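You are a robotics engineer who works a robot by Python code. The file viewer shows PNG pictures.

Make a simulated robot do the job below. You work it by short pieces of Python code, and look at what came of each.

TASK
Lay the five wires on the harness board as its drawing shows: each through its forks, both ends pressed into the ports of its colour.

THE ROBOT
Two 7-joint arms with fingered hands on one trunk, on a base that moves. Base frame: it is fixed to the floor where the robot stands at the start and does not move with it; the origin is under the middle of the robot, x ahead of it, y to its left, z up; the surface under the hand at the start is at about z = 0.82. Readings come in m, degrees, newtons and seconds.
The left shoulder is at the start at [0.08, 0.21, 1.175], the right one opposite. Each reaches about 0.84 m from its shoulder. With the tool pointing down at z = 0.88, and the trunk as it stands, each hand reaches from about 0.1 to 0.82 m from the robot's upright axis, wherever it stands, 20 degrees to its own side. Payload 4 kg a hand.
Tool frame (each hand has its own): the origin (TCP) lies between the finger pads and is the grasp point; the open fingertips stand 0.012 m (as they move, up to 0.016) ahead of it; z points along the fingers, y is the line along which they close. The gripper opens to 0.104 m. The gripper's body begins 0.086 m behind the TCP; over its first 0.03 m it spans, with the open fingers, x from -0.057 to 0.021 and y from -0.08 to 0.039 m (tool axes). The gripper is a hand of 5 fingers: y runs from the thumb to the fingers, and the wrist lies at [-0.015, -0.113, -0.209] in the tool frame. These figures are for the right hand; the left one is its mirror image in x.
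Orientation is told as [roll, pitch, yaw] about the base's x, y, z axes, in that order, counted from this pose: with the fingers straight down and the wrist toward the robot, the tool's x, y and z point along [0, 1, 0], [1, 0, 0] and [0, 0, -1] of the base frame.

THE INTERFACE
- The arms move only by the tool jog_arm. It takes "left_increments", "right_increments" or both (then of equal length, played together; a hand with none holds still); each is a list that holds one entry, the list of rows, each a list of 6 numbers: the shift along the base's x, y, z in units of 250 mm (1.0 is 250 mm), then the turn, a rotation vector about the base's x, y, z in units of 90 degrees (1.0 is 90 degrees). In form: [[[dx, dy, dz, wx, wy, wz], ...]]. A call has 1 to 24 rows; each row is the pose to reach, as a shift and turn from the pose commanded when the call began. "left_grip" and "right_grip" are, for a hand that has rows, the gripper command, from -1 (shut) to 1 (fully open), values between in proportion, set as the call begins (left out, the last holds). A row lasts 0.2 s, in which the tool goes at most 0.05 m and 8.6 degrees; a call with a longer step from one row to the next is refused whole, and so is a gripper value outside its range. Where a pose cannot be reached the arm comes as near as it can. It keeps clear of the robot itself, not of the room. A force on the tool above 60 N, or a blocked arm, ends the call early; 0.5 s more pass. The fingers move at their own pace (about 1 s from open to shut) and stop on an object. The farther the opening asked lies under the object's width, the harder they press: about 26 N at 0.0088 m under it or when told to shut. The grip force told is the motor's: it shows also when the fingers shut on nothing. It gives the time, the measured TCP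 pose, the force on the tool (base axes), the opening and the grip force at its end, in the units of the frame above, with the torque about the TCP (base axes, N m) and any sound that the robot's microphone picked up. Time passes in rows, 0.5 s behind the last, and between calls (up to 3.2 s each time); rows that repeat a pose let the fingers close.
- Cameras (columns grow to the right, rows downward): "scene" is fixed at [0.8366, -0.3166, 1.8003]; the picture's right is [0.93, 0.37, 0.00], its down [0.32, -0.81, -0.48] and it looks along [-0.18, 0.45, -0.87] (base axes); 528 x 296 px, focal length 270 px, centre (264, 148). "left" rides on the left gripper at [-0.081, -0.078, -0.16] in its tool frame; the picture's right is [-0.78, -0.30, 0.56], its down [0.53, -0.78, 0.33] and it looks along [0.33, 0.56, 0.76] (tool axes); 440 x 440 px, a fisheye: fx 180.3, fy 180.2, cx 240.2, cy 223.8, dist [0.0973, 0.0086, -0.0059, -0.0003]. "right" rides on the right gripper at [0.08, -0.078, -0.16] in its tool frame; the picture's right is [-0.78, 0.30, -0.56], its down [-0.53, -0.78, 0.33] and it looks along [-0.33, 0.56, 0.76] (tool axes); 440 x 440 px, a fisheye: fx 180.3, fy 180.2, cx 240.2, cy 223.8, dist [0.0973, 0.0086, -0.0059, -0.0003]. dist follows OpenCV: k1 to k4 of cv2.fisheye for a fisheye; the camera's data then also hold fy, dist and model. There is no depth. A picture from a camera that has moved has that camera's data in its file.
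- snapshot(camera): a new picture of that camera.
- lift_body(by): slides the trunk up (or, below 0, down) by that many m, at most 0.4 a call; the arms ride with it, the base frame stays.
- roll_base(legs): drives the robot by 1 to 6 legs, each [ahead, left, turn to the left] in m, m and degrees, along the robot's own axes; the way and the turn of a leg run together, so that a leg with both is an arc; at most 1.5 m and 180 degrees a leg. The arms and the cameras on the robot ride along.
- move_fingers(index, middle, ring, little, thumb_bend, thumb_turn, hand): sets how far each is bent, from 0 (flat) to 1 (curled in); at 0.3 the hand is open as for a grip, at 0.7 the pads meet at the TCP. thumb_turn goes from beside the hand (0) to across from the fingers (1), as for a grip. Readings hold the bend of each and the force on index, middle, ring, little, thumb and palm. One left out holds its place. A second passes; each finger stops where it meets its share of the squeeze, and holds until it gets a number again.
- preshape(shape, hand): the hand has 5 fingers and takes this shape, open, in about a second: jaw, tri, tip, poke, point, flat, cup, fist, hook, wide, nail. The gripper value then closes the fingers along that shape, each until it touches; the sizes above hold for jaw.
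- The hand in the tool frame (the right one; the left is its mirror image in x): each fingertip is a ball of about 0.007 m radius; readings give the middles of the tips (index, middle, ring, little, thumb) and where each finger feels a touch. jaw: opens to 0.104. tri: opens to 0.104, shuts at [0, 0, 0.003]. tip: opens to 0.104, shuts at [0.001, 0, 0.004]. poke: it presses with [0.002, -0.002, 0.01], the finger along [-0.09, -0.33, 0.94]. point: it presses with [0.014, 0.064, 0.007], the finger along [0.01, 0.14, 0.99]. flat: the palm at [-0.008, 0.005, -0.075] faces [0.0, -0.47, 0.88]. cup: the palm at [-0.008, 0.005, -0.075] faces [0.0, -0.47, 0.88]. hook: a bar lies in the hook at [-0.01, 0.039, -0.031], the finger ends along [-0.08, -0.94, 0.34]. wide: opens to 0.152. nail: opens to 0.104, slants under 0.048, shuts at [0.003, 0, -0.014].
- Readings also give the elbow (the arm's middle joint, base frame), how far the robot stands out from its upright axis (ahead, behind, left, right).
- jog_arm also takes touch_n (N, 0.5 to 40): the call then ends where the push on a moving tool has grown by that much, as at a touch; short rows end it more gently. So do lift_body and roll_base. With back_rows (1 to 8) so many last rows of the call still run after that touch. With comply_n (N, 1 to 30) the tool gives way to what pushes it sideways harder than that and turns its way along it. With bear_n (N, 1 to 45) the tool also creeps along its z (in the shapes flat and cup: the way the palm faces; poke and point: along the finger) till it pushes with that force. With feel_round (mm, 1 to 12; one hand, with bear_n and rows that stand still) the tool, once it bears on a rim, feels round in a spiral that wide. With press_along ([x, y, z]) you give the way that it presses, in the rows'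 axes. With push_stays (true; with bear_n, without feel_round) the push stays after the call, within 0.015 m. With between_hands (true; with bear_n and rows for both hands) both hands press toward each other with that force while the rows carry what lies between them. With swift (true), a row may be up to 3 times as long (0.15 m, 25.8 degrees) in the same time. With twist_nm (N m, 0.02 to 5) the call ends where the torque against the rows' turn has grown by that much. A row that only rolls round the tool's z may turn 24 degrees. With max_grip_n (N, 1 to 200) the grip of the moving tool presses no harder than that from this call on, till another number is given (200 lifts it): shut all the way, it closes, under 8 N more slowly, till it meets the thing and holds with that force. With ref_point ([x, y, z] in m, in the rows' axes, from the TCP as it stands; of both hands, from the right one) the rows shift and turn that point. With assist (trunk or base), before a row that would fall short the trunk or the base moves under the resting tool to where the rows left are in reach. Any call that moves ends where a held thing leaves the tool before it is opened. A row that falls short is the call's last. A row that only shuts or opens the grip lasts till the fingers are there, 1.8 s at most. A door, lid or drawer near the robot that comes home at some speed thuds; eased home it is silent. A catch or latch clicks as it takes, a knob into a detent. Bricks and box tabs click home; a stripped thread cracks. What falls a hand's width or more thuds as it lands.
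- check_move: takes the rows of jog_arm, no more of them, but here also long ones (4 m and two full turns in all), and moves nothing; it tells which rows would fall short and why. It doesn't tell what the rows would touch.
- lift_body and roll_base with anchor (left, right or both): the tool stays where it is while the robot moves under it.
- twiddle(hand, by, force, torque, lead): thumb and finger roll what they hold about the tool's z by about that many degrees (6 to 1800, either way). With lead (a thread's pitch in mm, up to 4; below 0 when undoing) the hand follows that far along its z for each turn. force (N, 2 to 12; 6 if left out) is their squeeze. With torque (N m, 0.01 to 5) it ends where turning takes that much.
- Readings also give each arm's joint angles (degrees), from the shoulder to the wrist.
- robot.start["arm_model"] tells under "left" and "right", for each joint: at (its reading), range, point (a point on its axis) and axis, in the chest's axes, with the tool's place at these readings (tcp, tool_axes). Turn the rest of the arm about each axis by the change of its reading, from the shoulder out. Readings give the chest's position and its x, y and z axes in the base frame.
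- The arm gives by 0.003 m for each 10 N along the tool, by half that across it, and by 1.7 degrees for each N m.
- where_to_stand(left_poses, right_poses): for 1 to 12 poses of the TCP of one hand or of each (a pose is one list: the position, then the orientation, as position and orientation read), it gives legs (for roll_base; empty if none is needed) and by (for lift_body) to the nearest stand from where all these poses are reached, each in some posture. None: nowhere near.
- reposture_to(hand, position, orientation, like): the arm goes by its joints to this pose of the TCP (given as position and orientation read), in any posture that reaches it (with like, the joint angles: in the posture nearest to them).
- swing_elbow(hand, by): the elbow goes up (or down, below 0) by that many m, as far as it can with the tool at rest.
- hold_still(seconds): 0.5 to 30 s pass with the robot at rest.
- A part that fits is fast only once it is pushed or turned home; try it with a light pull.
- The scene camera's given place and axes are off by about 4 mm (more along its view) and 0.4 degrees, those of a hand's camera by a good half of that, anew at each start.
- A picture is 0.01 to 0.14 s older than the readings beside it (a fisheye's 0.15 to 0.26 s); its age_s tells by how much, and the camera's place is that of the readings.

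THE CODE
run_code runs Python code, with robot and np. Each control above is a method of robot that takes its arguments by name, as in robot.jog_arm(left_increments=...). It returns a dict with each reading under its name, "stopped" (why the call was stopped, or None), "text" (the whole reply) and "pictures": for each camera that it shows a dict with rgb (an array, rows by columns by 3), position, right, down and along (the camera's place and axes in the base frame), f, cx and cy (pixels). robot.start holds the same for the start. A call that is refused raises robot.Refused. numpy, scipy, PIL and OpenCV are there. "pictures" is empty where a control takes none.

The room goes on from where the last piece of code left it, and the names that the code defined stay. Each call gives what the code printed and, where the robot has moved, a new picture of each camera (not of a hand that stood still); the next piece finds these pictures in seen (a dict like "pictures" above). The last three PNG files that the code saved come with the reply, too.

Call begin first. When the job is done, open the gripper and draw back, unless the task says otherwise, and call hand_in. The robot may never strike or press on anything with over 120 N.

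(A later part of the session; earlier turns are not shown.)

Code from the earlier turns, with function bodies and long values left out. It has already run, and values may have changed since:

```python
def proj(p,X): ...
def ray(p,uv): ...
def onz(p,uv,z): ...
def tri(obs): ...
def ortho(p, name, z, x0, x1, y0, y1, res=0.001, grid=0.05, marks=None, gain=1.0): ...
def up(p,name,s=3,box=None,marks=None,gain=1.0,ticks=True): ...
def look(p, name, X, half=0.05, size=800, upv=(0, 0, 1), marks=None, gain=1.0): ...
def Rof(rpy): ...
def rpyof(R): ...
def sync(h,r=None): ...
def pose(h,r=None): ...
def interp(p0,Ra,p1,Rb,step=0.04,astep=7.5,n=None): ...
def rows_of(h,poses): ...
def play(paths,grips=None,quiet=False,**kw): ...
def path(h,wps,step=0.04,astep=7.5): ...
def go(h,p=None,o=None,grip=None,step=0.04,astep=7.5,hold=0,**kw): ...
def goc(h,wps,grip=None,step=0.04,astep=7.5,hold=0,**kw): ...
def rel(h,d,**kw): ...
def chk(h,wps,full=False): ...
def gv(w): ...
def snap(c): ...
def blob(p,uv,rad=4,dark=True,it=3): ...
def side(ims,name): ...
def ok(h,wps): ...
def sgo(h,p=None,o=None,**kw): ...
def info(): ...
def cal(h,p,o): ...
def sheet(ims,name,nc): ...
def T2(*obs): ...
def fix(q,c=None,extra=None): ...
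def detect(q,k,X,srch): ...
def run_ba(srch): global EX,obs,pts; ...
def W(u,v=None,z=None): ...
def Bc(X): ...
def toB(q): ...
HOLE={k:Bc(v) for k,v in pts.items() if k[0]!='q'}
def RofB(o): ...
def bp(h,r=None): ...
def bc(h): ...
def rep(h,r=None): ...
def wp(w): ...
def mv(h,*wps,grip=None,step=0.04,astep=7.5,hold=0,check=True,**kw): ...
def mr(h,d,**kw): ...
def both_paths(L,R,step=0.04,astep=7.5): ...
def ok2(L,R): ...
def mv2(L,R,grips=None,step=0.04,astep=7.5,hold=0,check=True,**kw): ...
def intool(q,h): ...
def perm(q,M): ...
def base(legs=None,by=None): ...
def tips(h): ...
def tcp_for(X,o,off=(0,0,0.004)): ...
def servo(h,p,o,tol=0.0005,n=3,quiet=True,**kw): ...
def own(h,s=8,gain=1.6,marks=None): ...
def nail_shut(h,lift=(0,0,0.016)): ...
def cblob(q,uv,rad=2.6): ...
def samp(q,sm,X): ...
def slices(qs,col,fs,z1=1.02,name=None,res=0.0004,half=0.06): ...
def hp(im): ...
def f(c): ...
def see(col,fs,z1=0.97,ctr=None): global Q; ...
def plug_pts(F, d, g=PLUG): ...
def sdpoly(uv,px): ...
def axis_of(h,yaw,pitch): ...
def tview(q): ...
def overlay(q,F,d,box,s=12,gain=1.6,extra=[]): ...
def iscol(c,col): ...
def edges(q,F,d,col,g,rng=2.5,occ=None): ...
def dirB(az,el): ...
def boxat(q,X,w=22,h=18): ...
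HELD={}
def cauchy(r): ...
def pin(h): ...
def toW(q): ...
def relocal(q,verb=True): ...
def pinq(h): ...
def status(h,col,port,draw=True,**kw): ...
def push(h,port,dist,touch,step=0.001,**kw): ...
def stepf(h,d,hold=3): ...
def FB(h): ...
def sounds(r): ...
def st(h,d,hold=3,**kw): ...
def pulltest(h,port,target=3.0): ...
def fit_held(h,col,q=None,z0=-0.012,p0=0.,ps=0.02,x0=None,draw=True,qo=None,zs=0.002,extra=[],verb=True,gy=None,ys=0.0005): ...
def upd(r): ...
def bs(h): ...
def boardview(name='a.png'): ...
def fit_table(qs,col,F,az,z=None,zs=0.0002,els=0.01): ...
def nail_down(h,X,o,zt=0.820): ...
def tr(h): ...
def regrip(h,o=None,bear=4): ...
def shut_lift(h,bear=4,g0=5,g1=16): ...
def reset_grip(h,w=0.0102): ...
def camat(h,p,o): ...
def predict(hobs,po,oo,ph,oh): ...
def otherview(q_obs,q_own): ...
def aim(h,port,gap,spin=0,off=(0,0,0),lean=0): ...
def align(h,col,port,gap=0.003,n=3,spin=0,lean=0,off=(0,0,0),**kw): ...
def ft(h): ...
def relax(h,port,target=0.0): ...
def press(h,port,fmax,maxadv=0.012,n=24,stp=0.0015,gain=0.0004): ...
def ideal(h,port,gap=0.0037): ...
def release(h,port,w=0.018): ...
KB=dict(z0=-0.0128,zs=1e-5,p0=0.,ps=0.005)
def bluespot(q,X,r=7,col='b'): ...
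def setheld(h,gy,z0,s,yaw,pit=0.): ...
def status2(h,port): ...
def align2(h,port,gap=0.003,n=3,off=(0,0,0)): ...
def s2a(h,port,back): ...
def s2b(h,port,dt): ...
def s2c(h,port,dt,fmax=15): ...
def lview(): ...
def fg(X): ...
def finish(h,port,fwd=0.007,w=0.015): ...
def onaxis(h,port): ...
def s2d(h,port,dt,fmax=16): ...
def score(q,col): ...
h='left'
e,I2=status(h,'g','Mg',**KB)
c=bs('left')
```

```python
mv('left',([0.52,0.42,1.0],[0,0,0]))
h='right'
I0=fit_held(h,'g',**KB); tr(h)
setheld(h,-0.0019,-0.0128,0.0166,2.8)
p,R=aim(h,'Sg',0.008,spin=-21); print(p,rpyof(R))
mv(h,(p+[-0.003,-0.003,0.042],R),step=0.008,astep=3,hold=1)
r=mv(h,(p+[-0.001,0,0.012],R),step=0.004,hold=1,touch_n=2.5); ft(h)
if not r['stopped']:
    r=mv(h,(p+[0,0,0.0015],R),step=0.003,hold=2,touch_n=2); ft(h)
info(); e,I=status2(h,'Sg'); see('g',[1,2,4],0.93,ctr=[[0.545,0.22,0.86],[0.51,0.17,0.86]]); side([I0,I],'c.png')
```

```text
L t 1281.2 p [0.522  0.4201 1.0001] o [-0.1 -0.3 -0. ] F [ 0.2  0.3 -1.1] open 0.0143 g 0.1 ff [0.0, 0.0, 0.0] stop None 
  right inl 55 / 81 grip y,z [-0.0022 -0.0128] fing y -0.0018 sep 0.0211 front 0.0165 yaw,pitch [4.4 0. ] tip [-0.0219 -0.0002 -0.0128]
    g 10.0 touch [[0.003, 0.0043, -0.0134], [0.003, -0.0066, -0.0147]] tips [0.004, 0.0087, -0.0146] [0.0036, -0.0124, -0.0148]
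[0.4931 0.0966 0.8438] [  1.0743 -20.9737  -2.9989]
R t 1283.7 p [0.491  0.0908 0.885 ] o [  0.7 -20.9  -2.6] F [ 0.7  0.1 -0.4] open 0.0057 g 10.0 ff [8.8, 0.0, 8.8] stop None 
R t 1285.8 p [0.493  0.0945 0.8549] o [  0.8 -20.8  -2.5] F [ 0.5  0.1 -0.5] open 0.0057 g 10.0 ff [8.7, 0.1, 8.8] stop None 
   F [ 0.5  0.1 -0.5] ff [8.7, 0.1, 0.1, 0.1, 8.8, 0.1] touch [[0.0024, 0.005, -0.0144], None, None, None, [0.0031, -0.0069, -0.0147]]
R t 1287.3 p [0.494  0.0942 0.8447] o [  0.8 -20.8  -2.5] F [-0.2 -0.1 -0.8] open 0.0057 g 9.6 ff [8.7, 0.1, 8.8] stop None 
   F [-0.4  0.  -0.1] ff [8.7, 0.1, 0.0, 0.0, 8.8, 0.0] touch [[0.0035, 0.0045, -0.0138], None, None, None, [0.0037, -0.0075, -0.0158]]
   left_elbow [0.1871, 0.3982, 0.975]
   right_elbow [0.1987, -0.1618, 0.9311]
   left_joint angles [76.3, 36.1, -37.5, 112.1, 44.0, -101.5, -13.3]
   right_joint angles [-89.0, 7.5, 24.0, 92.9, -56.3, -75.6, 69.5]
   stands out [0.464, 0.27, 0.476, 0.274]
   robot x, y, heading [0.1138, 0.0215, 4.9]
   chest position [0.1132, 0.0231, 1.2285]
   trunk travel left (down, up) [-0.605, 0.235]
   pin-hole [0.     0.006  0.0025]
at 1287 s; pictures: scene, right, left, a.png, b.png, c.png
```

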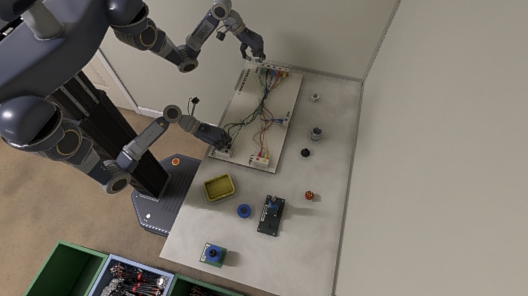

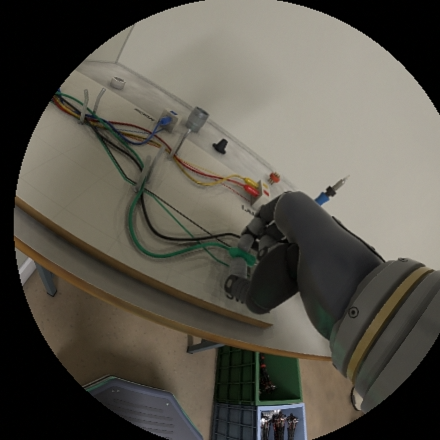

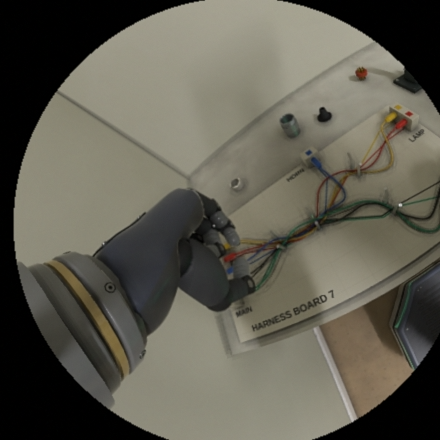

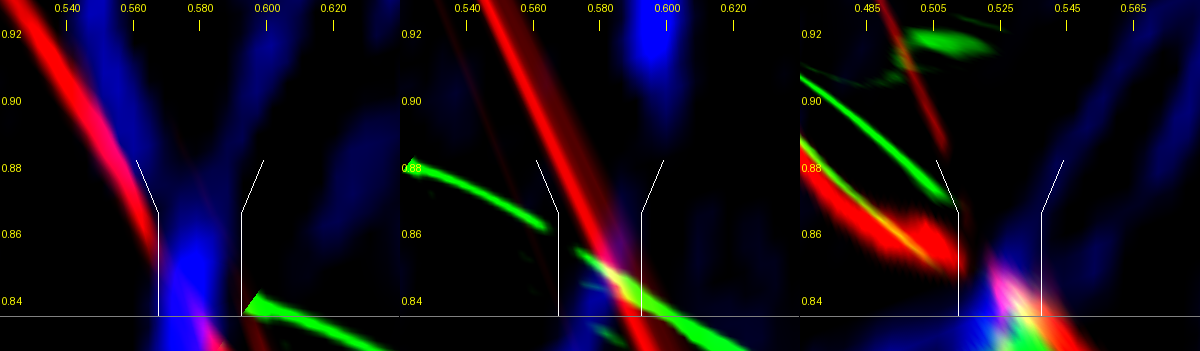

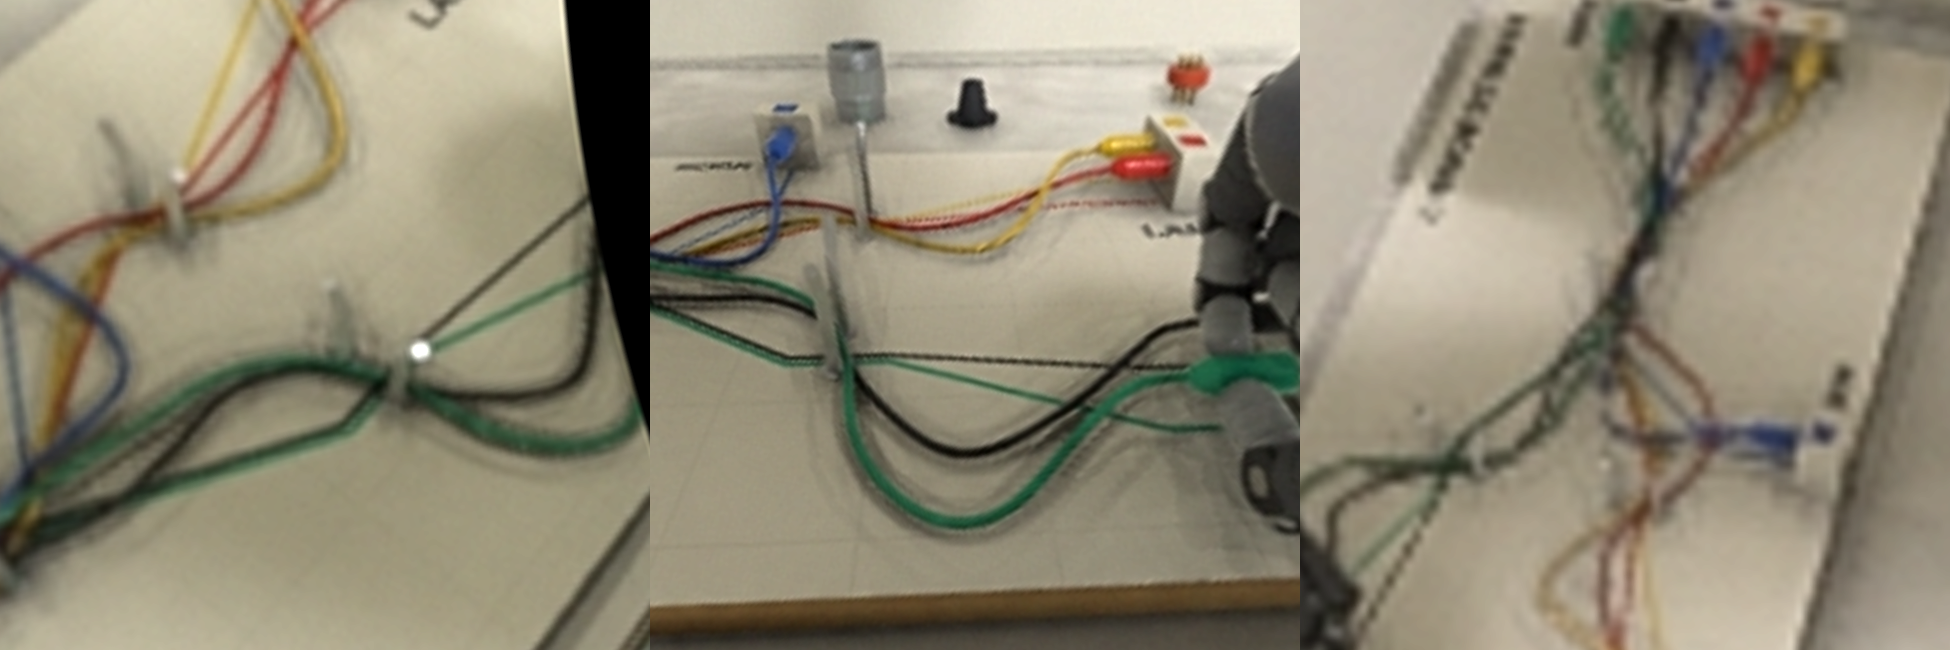

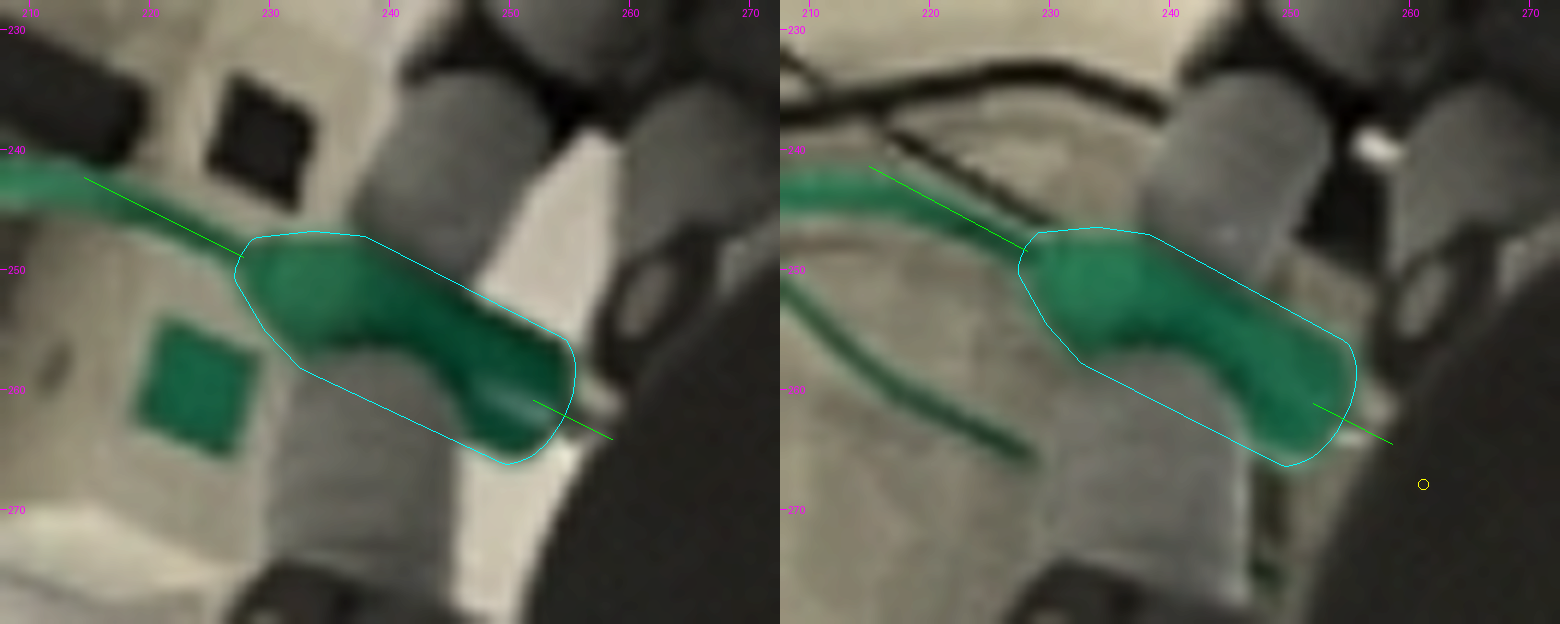

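```python
setheld(h,-0.0020,-0.0128,0.0166,3.2)
I0=align2(h,'Sg',0.003); ft(h)
push(h,'Sg',0.009,3); ft(h)
e,I1=status2(h,'Sg')
print(press(h,'Sg',5.5,0.005,stp=0.001)); ft(h)
e,I2=status(h,'g','Sg',**KB); side([I0,I2],'a.png')
```

```text
pin-hole [0.0001 0.006  0.0025]
   pin-hole [ 0.0006  0.0018 -0.0014]
   pin-hole [ 0.0005  0.0033 -0.0003]
   pin-hole [-0.0005  0.0038  0.0005]
   F [-0.2  0.2 -0.3] ff [8.7, 0.1, 0.1, 0.1, 8.9, 0.1] touch [[0.0038, 0.0056, -0.0141], None, None, None, [0.003, -0.007, -0.0146]]
R t 1291.7 p [0.4921 0.0875 0.8436] o [  0.7 -20.9  -2.5] F [ 0.1  2.9 -0.1] open 0.0057 g 10.3 ff [9.1, 0.0, 8.7] stop stopped in row 7 (right hand): the force on the tool changed by as much as was asked; the commanded pose now lies on the row's line, as far along as the tool got 
   F [ 0.1  2.9 -0.1] ff [9.1, 0.0, 0.1, 0.0, 8.7, 0.0] touch [[0.0023, 0.0043, -0.0139], None, None, None, [0.0033, -0.0074, -0.0151]]
   pin-hole [-0.0004 -0.0013  0.0008]
   p [0.4932 0.0879 0.8449] F [-0.1  1.9 -0.2] open 0.0057 [] 
   p [0.4924 0.0876 0.8428] F [0.7 3.2 0. ] open 0.0057 [] 
   p [0.4923 0.0864 0.8428] F [ 1.2  3.3 -0. ] open 0.0057 [] 
   p [0.4922 0.0847 0.8441] F [ 0.2  4.  -0.4] open 0.0057 [] 
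   p [0.4931 0.0841 0.8429] F [ 0.7  4.7 -0.2] open 0.0057 [] 
   p [0.4935 0.0843 0.8445] F [ 0.6  4.7 -0. ] open 0.0057 [] 
   p [0.4925 0.0842 0.8436] F [ 0.9  6.6 -0.1] open 0.0057 [] 
force
   F [ 0.9  6.6 -0.1] ff [10.3, 0.1, 0.0, 0.0, 8.9, 0.0] touch [[0.0031, 0.0043, -0.0147], None, None, None, [0.0046, -0.0068, -0.0148]]
  right inl 40 / 82 grip y,z [-0.0021 -0.0128] fing y -0.0018 sep 0.0211 front 0.0146 yaw,pitch [-2.6  0. ] tip [-0.02   -0.0032 -0.0128]
   pin-hole [-0.0025 -0.0034 -0.    ]
at 1298 s; pictures: scene, right, a.png
```

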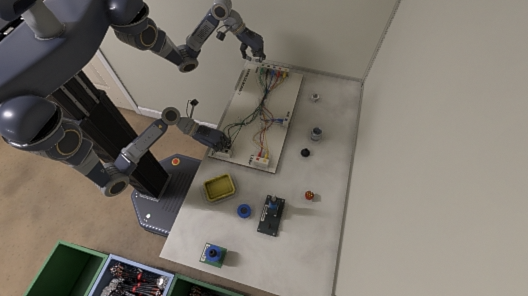

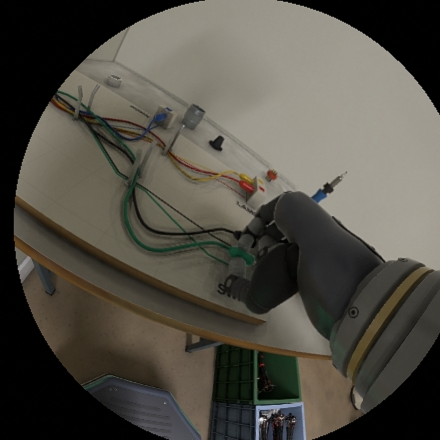

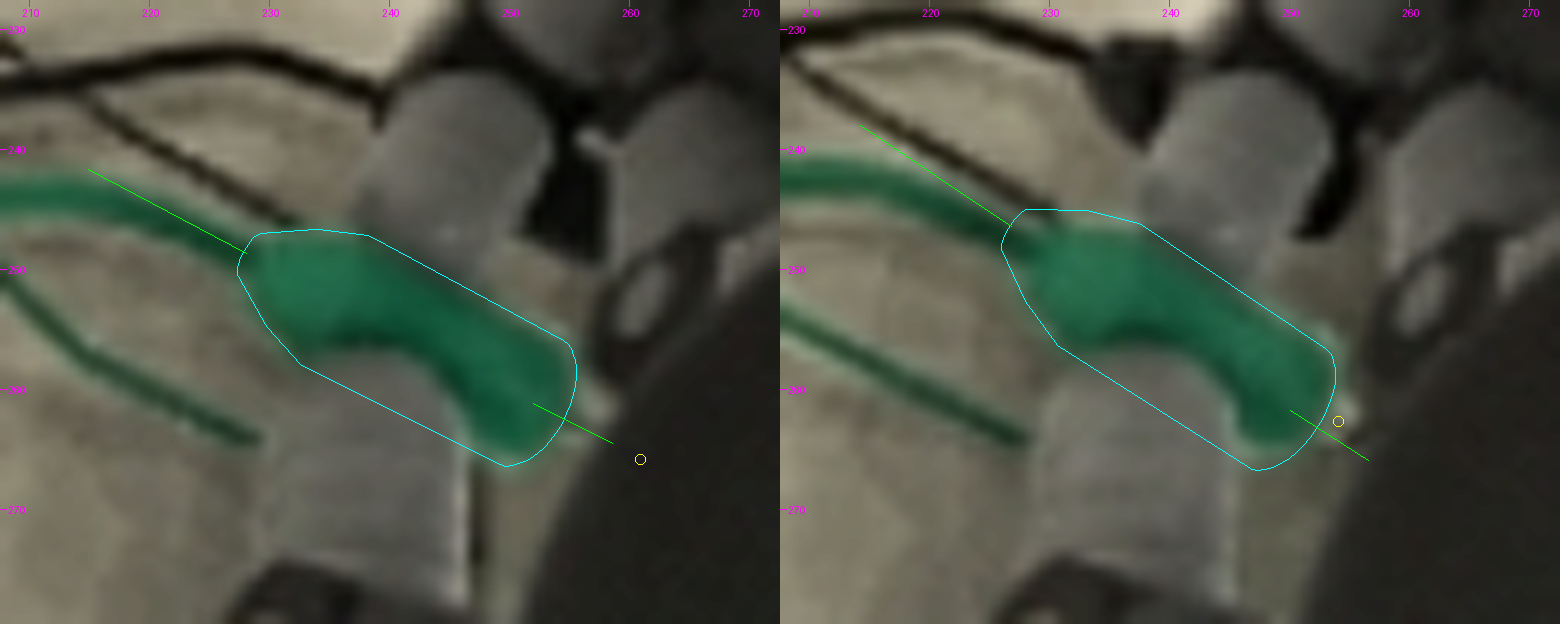

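```python
print(press(h,'Sg',9.0,0.004,stp=0.001)); ft(h)
relax(h,'Sg',0)
setheld(h,-0.0020,-0.0128,0.0163,3.2)
e,I1=status2(h,'Sg')
e,I2=status(h,'g','Sg',**KB); side([I1,I2],'a.png')
```

```text
p [0.4923 0.0837 0.8435] F [1.2 7.  0.2] open 0.0057 [] 
   p [0.4933 0.0811 0.8435] F [ 1.1  8.  -0.4] open 0.0058 [] 
   p [0.4928 0.0815 0.843 ] F [ 1.6  8.4 -0. ] open 0.0058 [] 
   p [0.4933 0.0813 0.8429] F [0.5 8.5 0.1] open 0.0057 [] 
   p [0.494  0.0782 0.8425] F [-0.4  4.6 -0.5] open 0.0046 [] 
far
   F [-0.4  4.6 -0.5] ff [8.5, 0.0, 0.0, 0.1, 9.2, 0.0] touch [[0.0049, 0.0042, -0.0148], None, None, None, [0.0033, -0.0068, -0.0153]]
   p [0.4943 0.0786 0.8425] F [-2.   2.  -0.2] open 0.0046 [] 
   p [0.4925 0.0778 0.8436] F [-1.1  0.6  0.2] open 0.0046 [] 
   pin-hole [-0.0005 -0.0097  0.0012]
  right inl 41 / 81 grip y,z [-0.0017 -0.0128] fing y -0.0017 sep 0.0201 front 0.0121 yaw,pitch [ 6.7 -0. ] tip [-0.0175  0.0008 -0.0128]
   pin-hole [ 0.001  -0.0055  0.0017]
at 1304 s; pictures: scene, right, a.png
```

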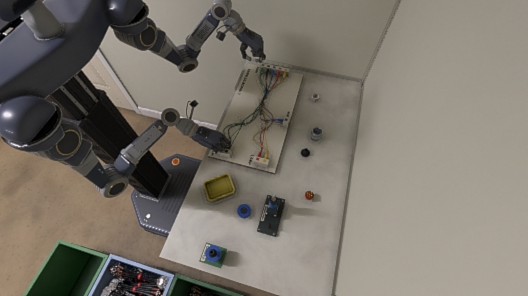

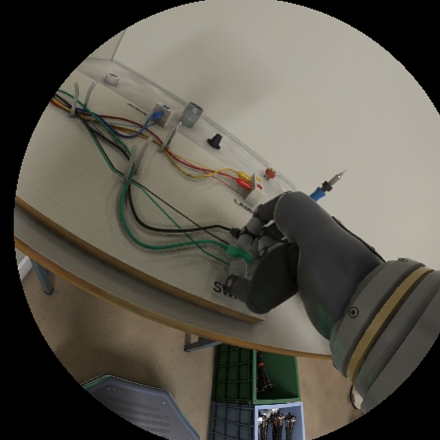

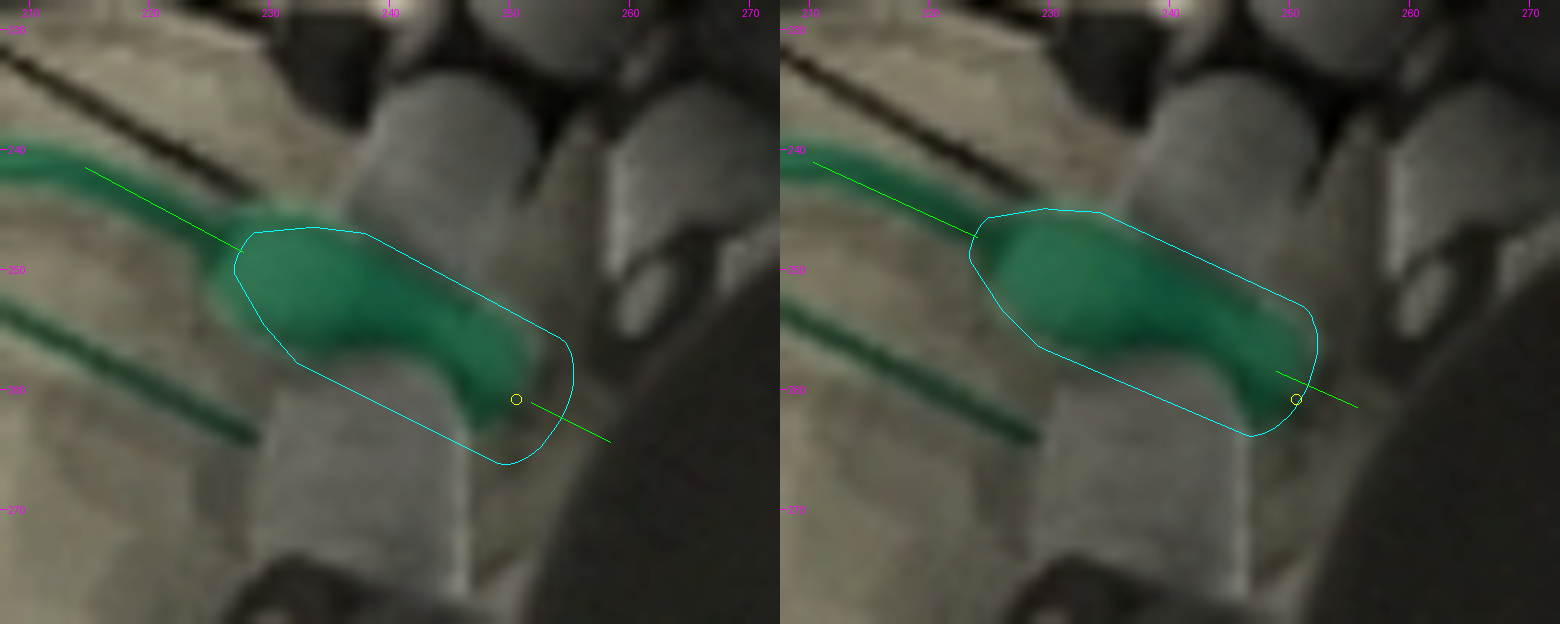

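```python
s2a(h,'Sg',0.0128)
```

```text
F [-0.6 -0.   0.8] ff [0.0, 2.7, 0.1, 0.0, 0.0, 0.0] touch [None, [-0.0127, 0.0, -0.0249], None, None, None]
    g 0.0 touch [None, None] tips [0.0033, 0.0149, -0.0143] [0.0033, -0.0149, -0.0149]
   ideal front [-0.0071 -0.0015 -0.01  ] rear [ 0.0224 -0.0028 -0.0102]
R t 1308.0 p [0.4936 0.091  0.8438] o [  0.9 -20.9  -3. ] F [0.2 0.4 0.4] open 0.0147 g 0.0 ff [0.0, 0.1, 0.0] stop None 
   F [-0.   0.2  0.4] ff [0.0, 0.1, 0.1, 0.0, 0.0, 0.1] touch None
   ideal front [-0.021  -0.0014 -0.0132] rear [ 0.0084 -0.0028 -0.0134]
    g 0.0 touch [None, None] tips [0.0033, 0.0149, -0.0143] [0.0033, -0.0149, -0.0149]
at 1308 s; pictures: scene, right, a.png
```

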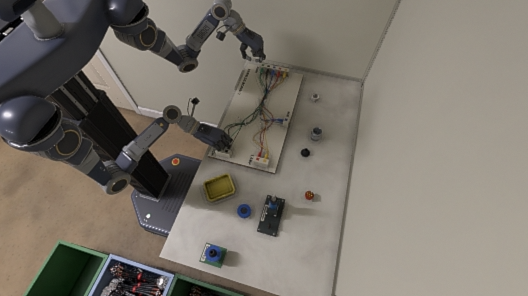

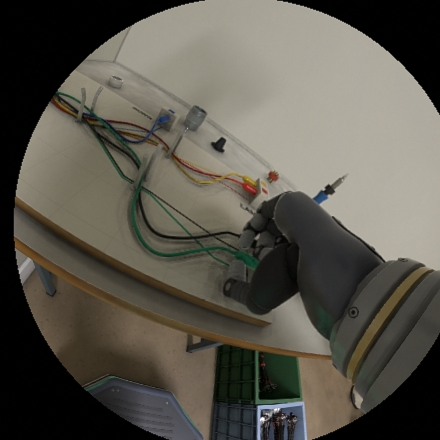

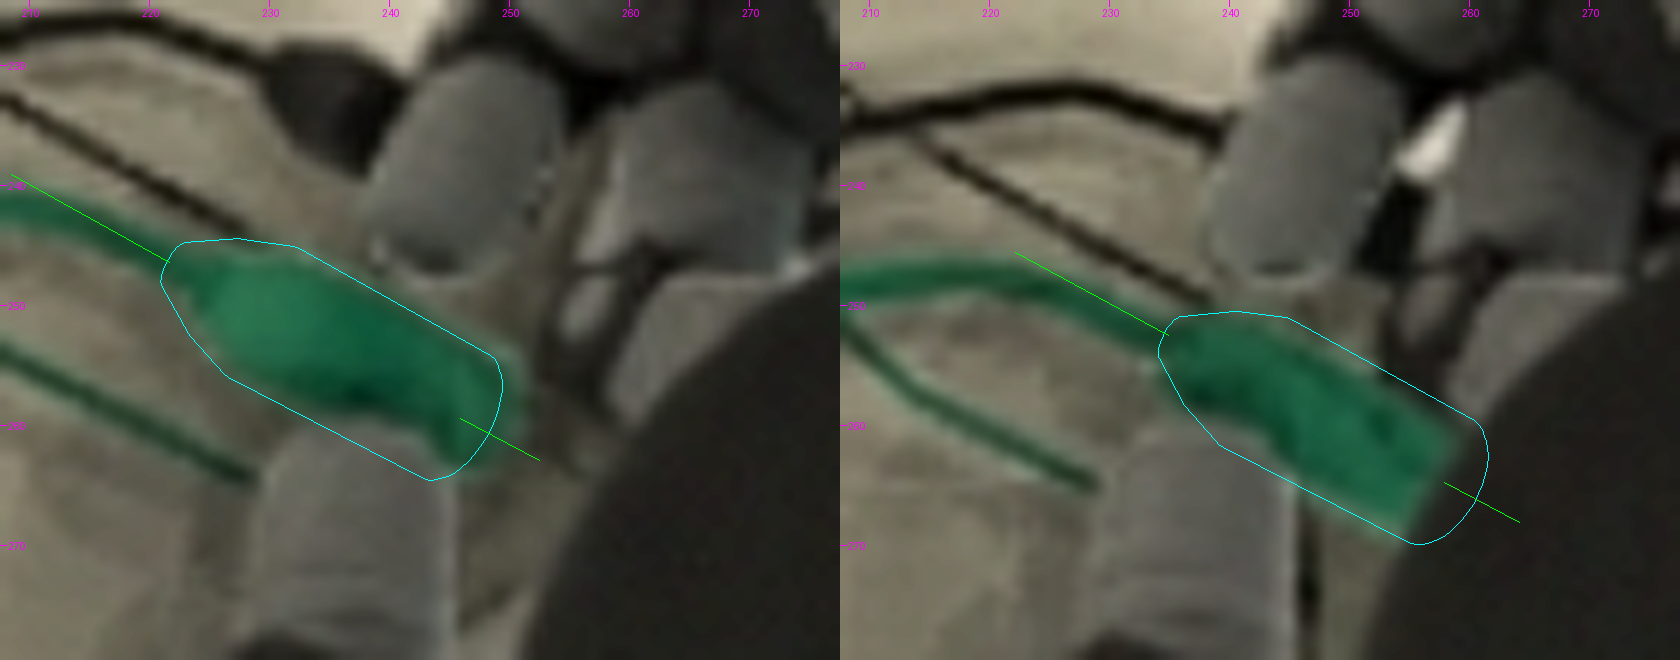

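```python
print(s2d(h,'Sg',[0.0003,-0.001,0.0008]))
```

```text
F [ 0.2 -0.2 -0.1] ff [0.0, 0.0, 0.0, 0.0, 0.0, 0.0] touch None
    g 3.1 touch [[0.0026, 0.0046, -0.0137], [0.0009, -0.0061, -0.0148]] tips [0.0028, 0.01, -0.0142] [0.0023, -0.0131, -0.0166]
   F [-0. -0. -0.] ff [2.9, 0.1, 0.0, 0.0, 2.8, 0.0] touch [[0.0026, 0.0046, -0.0137], None, None, None, [0.0009, -0.0061, -0.0148]]
    g 5.4 touch [[0.0016, 0.005, -0.0141], [0.0027, -0.0061, -0.0151]] tips [0.0032, 0.0103, -0.0135] [0.0032, -0.0118, -0.0155]
   F [-0.2  0.4  0.2] ff [4.3, 0.0, 0.0, 0.0, 4.6, 0.0] touch [[0.0016, 0.005, -0.0141], None, None, None, [0.0027, -0.0061, -0.0151]]
sep 0.0221
   p [0.4927 0.0903 0.8433] F [0.2 3.  0. ] open 0.0066 [] 
   p [0.4925 0.0901 0.8432] F [0.2 4.8 0.7] open 0.0067 [] 
    g 20.0 touch [[0.0035, 0.0052, -0.0142], [0.0019, -0.0058, -0.014]] tips [0.0045, 0.0084, -0.0134] [0.0035, -0.0112, -0.0153]
   F [0.2 5.3 0. ] ff [17.6, 0.0, 0.0, 0.0, 17.3, 0.0] touch [[0.0035, 0.0052, -0.0142], None, None, None, [0.0019, -0.0058, -0.014]]
   axis err [ 0.0011  0.     -0.0006]
   ideal front [-0.0193  0.0015 -0.0124] rear [ 0.0102  0.0002 -0.0126]
   p [0.4924 0.0901 0.843 ] F [-0.4  6.3  0.1] open 0.0057 [] 
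   p [0.4912 0.0898 0.8442] F [ 0.3  8.2 -0. ] open 0.0057 [] 
   p [0.4909 0.0894 0.8443] F [ 0.8 10.8 -0.2] open 0.0057 [] 
   p [0.4915 0.0904 0.8436] F [ 1.2 12.5 -0.4] open 0.006 [] 
   p [0.4916 0.0899 0.8434] F [ 0.7 14.7  0.4] open 0.006 [] 
   p [0.4902 0.0895 0.8428] F [ 0.9 16.7  0.1] open 0.006 [] 
   F [ 0.9 16.7  0.1] ff [20.9, 0.0, 0.0, 0.1, 19.0, 0.0] touch [[0.0028, 0.0048, -0.0135], None, None, None, [0.0044, -0.0055, -0.0152]]
    g 19.6 touch [[0.0028, 0.0048, -0.0135], [0.0044, -0.0055, -0.0152]] tips [0.0045, 0.0084, -0.0134] [0.0035, -0.0112, -0.0153]
   ideal front [-0.0229  0.0005 -0.0117] rear [ 0.0066 -0.0006 -0.0117]
force
at 1321 s; pictures: scene, right, a.png
```

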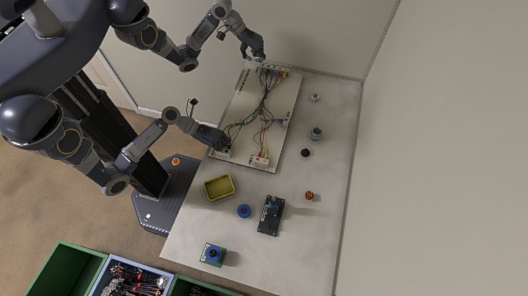

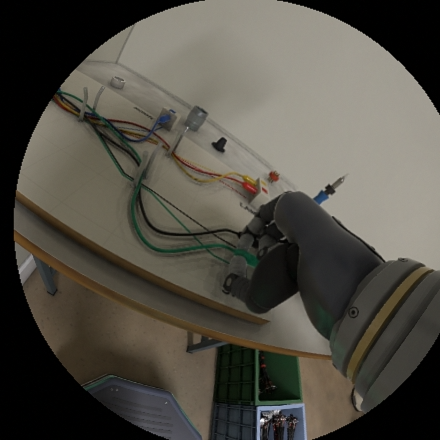

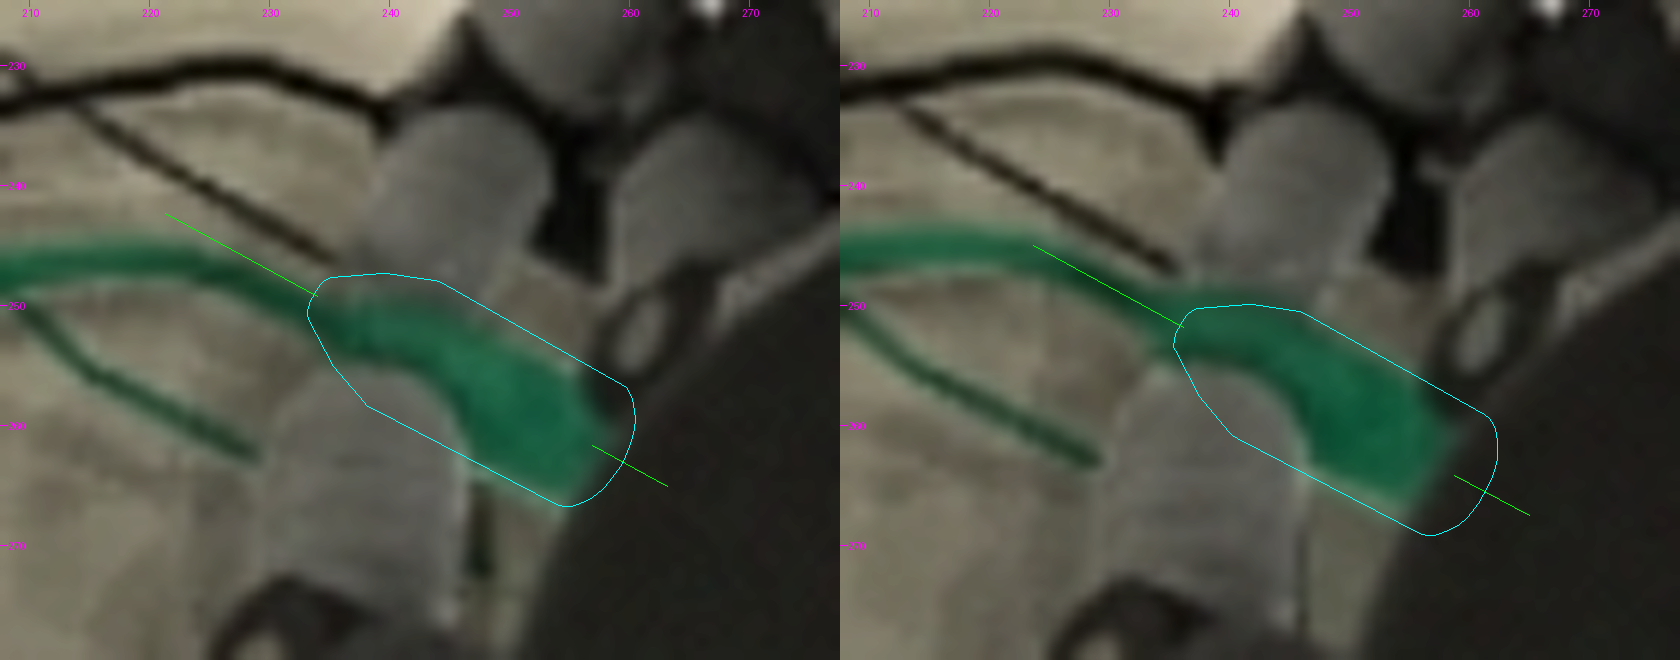

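```python
import inspect
h='right'
relax(h,'Sg',-4)
print(onaxis(h,'Sg'))
ideal(h,'Sg',0.004)
info()
```

```text
   p [0.4913 0.0895 0.8422] F [ 0.1 11.7  0.5] open 0.006 [] 
   p [0.492  0.0896 0.8425] F [-0.6  6.4  0.4] open 0.006 [] 
   p [0.491  0.0895 0.8426] F [-0.3  4.2  0.1] open 0.006 [] 
   axis err [ 0.      0.     -0.0021]
[ 0.      0.     -0.0021]
   ideal front [-0.0188 -0.     -0.0119] rear [ 0.0107 -0.0014 -0.0121]
   left_elbow [0.1871, 0.3982, 0.975]
   right_elbow [0.2037, -0.1669, 0.932]
   left_joint angles [76.2, 36.1, -37.5, 112.1, 44.0, -101.5, -13.2]
   right_joint angles [-88.3, 6.4, 22.8, 93.5, -56.0, -76.1, 70.3]
   stands out [0.464, 0.27, 0.476, 0.274]
   robot x, y, heading [0.1138, 0.0215, 4.9]
   chest position [0.112, 0.0226, 1.2301]
   trunk travel left (down, up) [-0.604, 0.236]
at 1324 s; pictures: scene
```

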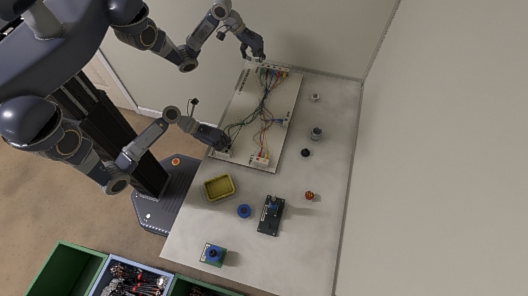

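```python
import linecache
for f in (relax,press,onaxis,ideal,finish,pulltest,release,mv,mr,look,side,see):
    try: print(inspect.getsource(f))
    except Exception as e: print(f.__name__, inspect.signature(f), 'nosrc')
print(tr(h)); print(ft(h))
ideal(h,'Sg',0.004)
```

```text
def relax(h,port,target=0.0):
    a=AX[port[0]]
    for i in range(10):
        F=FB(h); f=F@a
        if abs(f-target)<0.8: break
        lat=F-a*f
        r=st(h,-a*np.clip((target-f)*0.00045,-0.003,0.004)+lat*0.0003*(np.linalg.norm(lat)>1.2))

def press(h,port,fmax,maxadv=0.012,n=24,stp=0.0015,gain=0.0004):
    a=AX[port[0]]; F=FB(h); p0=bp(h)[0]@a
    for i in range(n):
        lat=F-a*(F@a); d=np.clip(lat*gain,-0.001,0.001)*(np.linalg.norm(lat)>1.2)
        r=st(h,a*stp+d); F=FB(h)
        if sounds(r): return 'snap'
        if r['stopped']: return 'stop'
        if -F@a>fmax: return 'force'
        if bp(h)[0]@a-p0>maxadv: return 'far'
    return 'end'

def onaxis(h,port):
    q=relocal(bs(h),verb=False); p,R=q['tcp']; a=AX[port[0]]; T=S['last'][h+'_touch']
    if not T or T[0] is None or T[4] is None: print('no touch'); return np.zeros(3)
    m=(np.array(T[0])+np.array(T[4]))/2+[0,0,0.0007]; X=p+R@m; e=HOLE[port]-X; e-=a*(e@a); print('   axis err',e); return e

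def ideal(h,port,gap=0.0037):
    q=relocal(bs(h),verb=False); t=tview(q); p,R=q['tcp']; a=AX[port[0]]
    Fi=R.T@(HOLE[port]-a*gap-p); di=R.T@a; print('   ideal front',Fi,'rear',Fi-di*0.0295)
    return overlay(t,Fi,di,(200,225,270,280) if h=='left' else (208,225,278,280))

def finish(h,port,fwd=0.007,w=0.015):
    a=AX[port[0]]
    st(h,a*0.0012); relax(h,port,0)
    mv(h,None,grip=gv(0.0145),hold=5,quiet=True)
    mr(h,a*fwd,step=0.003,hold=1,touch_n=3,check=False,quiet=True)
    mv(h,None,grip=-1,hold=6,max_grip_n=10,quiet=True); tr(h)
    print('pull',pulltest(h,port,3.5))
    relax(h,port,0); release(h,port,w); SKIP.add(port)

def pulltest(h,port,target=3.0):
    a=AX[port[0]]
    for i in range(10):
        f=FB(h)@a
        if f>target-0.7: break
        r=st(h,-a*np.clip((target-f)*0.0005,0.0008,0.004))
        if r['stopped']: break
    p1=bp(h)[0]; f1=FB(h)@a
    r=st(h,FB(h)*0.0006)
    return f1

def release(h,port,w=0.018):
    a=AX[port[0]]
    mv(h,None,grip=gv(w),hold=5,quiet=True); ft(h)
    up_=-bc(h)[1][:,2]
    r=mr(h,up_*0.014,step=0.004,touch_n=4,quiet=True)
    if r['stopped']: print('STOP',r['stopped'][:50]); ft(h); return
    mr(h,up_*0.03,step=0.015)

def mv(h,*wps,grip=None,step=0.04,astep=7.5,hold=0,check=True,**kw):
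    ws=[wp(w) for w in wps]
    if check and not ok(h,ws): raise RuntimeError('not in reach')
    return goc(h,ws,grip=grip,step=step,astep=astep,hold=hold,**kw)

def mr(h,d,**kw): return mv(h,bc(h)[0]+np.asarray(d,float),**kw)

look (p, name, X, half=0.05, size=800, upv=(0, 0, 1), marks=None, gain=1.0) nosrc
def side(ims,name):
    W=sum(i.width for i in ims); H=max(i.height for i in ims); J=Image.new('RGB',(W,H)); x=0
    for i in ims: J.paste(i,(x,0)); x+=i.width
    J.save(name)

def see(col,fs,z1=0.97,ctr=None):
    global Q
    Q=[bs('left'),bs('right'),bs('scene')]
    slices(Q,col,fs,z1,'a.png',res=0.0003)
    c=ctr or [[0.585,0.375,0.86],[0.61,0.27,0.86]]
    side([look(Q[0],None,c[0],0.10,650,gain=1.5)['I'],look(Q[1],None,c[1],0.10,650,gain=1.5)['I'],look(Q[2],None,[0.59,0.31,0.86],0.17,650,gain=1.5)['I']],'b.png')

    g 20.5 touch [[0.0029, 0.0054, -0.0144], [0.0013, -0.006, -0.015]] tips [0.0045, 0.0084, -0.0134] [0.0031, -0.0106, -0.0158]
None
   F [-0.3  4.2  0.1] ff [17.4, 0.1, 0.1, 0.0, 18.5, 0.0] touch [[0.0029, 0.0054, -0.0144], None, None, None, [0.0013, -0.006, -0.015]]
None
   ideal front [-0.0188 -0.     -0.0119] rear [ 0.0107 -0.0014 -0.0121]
at 1324 s; pictures: none, as the robot has not moved
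```

```python
I=ideal(h,'Sg',0.004)
print(type(I))
q=bs('right')
J=look(q,None,HOLE['Sg']+[0,0.015,0],0.03,700,gain=1.6)['I']
side([I.resize((int(I.width*700/I.height),700)),J],'a.png')
print(bp(h),bc(h))
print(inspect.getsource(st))
```

```text
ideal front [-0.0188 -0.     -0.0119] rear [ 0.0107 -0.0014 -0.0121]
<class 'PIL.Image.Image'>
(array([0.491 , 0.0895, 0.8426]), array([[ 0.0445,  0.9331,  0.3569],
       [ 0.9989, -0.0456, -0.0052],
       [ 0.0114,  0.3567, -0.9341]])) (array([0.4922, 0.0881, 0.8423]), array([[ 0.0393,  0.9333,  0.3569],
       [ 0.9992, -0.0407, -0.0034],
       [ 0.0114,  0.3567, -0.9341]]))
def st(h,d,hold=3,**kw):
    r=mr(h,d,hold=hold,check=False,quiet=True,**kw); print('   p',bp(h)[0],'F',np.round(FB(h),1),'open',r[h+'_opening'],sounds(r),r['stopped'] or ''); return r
at 1324 s; pictures: a.png
```

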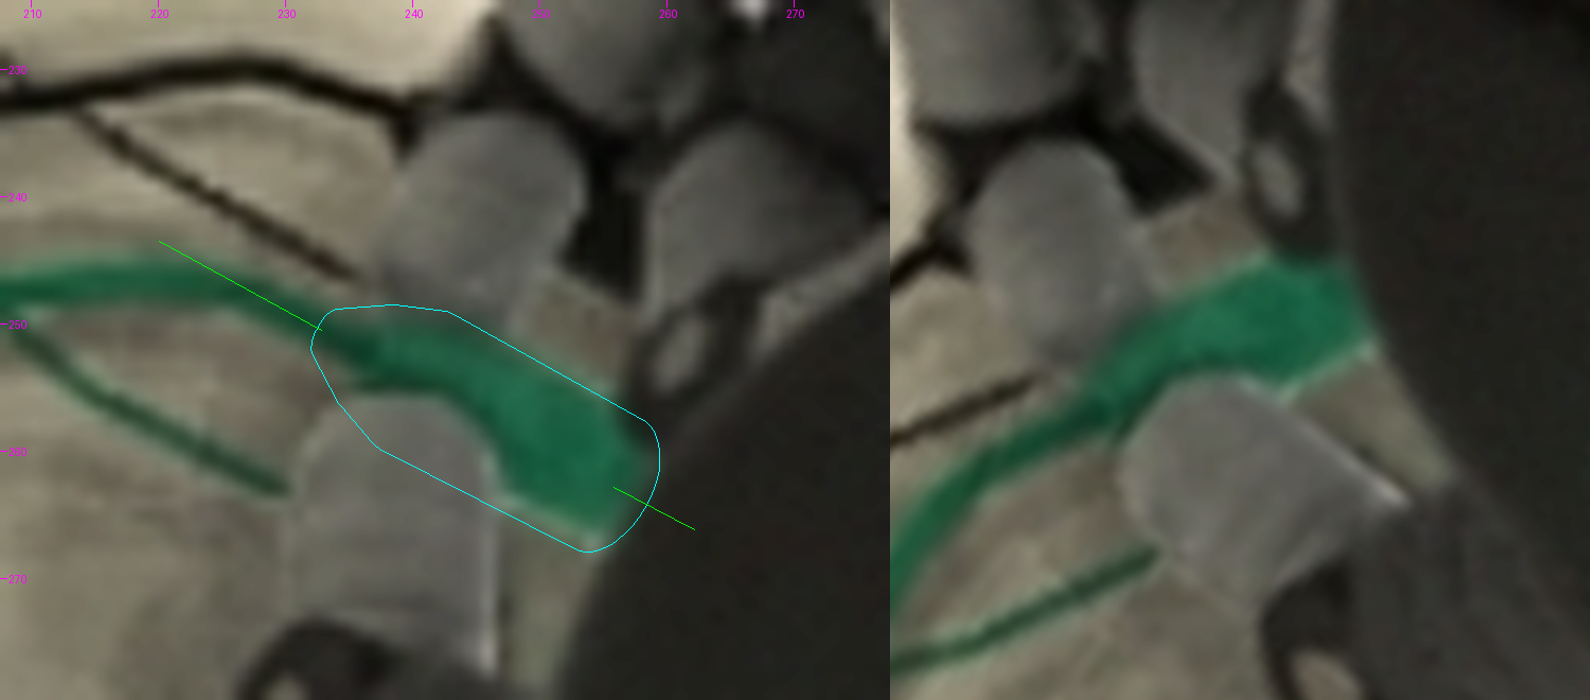

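```python
st(h,[0,0,-0.002])
onaxis(h,'Sg')
print(press(h,'Sg',16,0.007,gain=0.0001))
tr(h); onaxis(h,'Sg')
I=ideal(h,'Sg',0.004); I.save('a.png')
```

```text
p [0.4914 0.0901 0.8403] F [-0.3  3.7  1.2] open 0.006 [] 
   axis err [0.0004 0.     0.0008]
   p [0.4914 0.0896 0.8404] F [-1.   5.6  0.4] open 0.0061 [] 
   p [0.492  0.0884 0.8411] F [-0.4  6.5  1.3] open 0.0061 [] 
   p [0.4908 0.0884 0.8403] F [0.7 9.6 0.2] open 0.0061 [] 
   p [0.4907 0.0882 0.84  ] F [ 1.1 10.5  1. ] open 0.0061 [] 
   p [0.4916 0.0861 0.8406] F [ 0.4 10.6  0.5] open 0.0061 ['heard: snap'] 
snap
    g 19.9 touch [[0.0025, 0.0052, -0.0139], [0.0015, -0.0061, -0.0147]] tips [0.0045, 0.0084, -0.0134] [0.003, -0.0112, -0.0157]
   axis err [0.0013 0.     0.0006]
   ideal front [-0.0157  0.0017 -0.0137] rear [ 0.0138  0.0005 -0.0137]
at 1329 s; pictures: scene, right, a.png
```

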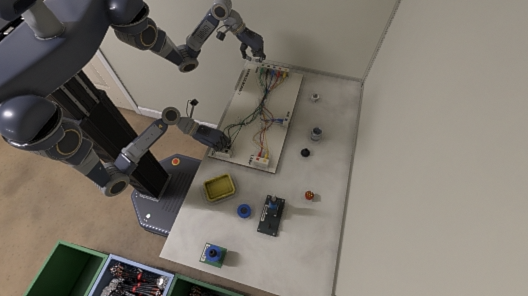

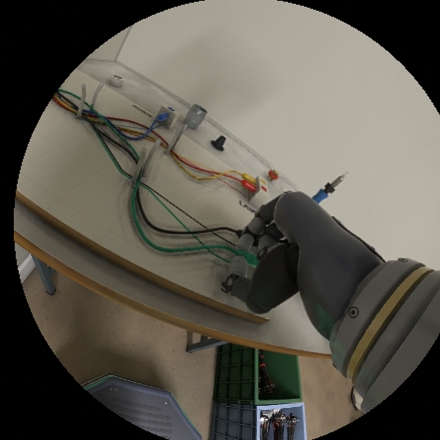

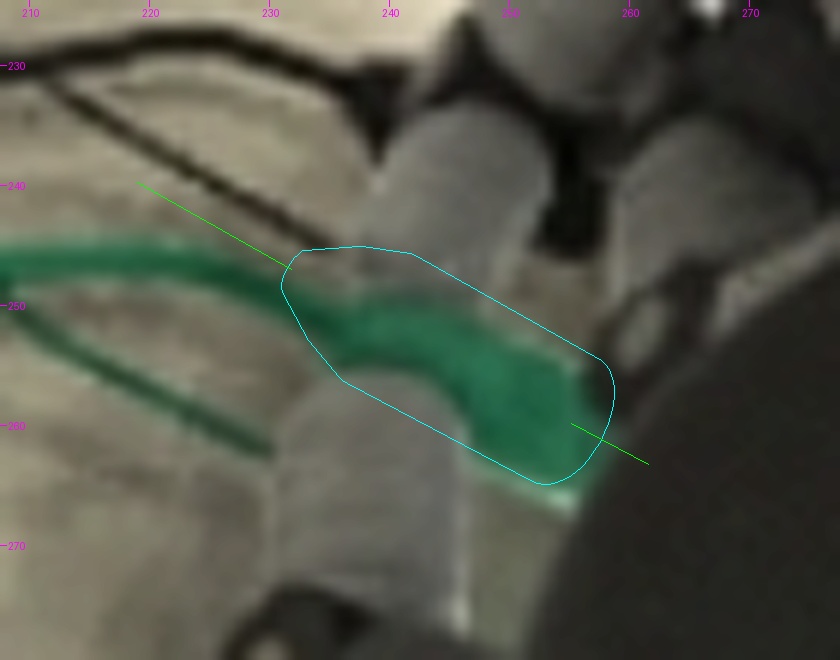

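```python
finish(h,'Sg',fwd=0.006)
info()
```

```text
p [0.4916 0.0857 0.8405] F [ 1.  11.5  0.9] open 0.006 [] 
   p [0.492  0.0862 0.8407] F [0.1 6.7 0.3] open 0.006 [] 
   p [0.4931 0.0865 0.8401] F [-0.  3.  1.] open 0.006 [] 
   p [0.4925 0.0877 0.8409] F [-1.   0.7  1.2] open 0.006 [] 
    g 9.9 touch [[0.0032, 0.0058, -0.0148], [0.0035, -0.0062, -0.0159]] tips [0.0033, 0.0099, -0.0142] [0.0032, -0.0108, -0.0162]
   p [0.4933 0.0828 0.8407] F [-0.6 -2.6  2.3] open 0.0076 [] 
   p [0.4934 0.0829 0.8407] F [-0.2 -3.   2.5] open 0.0074 [] 
   p [0.4925 0.0821 0.8419] F [-0.2 -2.3  0.1] open 0.0069 [] 
pull 2.964120944503277
   p [0.492  0.0828 0.8425] F [ 0.  -0.9 -0.6] open 0.0069 [] 
   p [0.492  0.0826 0.8423] F [-0.2 -0.1 -0. ] open 0.0074 [] 
   F [ 0.1 -0.2 -0. ] ff [0.1, 0.5, 0.0, 0.1, 0.0, 0.1] touch [None, [-0.015, 0.0041, -0.0256], None, None, None]
R t 1347.5 p [0.4755 0.0832 0.883 ] o [  0.9 -21.   -2.9] F [ 0.7  0.3 -0.5] open 0.0152 g 0.0 ff [0.0, 0.1, 0.0] stop None 
   left_elbow [0.1871, 0.3982, 0.975]
   right_elbow [0.2031, -0.1689, 0.929]
   left_joint angles [76.3, 36.1, -37.5, 112.1, 44.0, -101.5, -13.3]
   right_joint angles [-88.8, 6.6, 20.4, 101.4, -55.6, -83.0, 65.2]
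   stands out [0.464, 0.27, 0.476, 0.274]
   robot x, y, heading [0.1138, 0.0215, 4.9]
   chest position [0.114, 0.0215, 1.2291]
   trunk travel left (down, up) [-0.604, 0.236]
at 1348 s; pictures: scene, right
```

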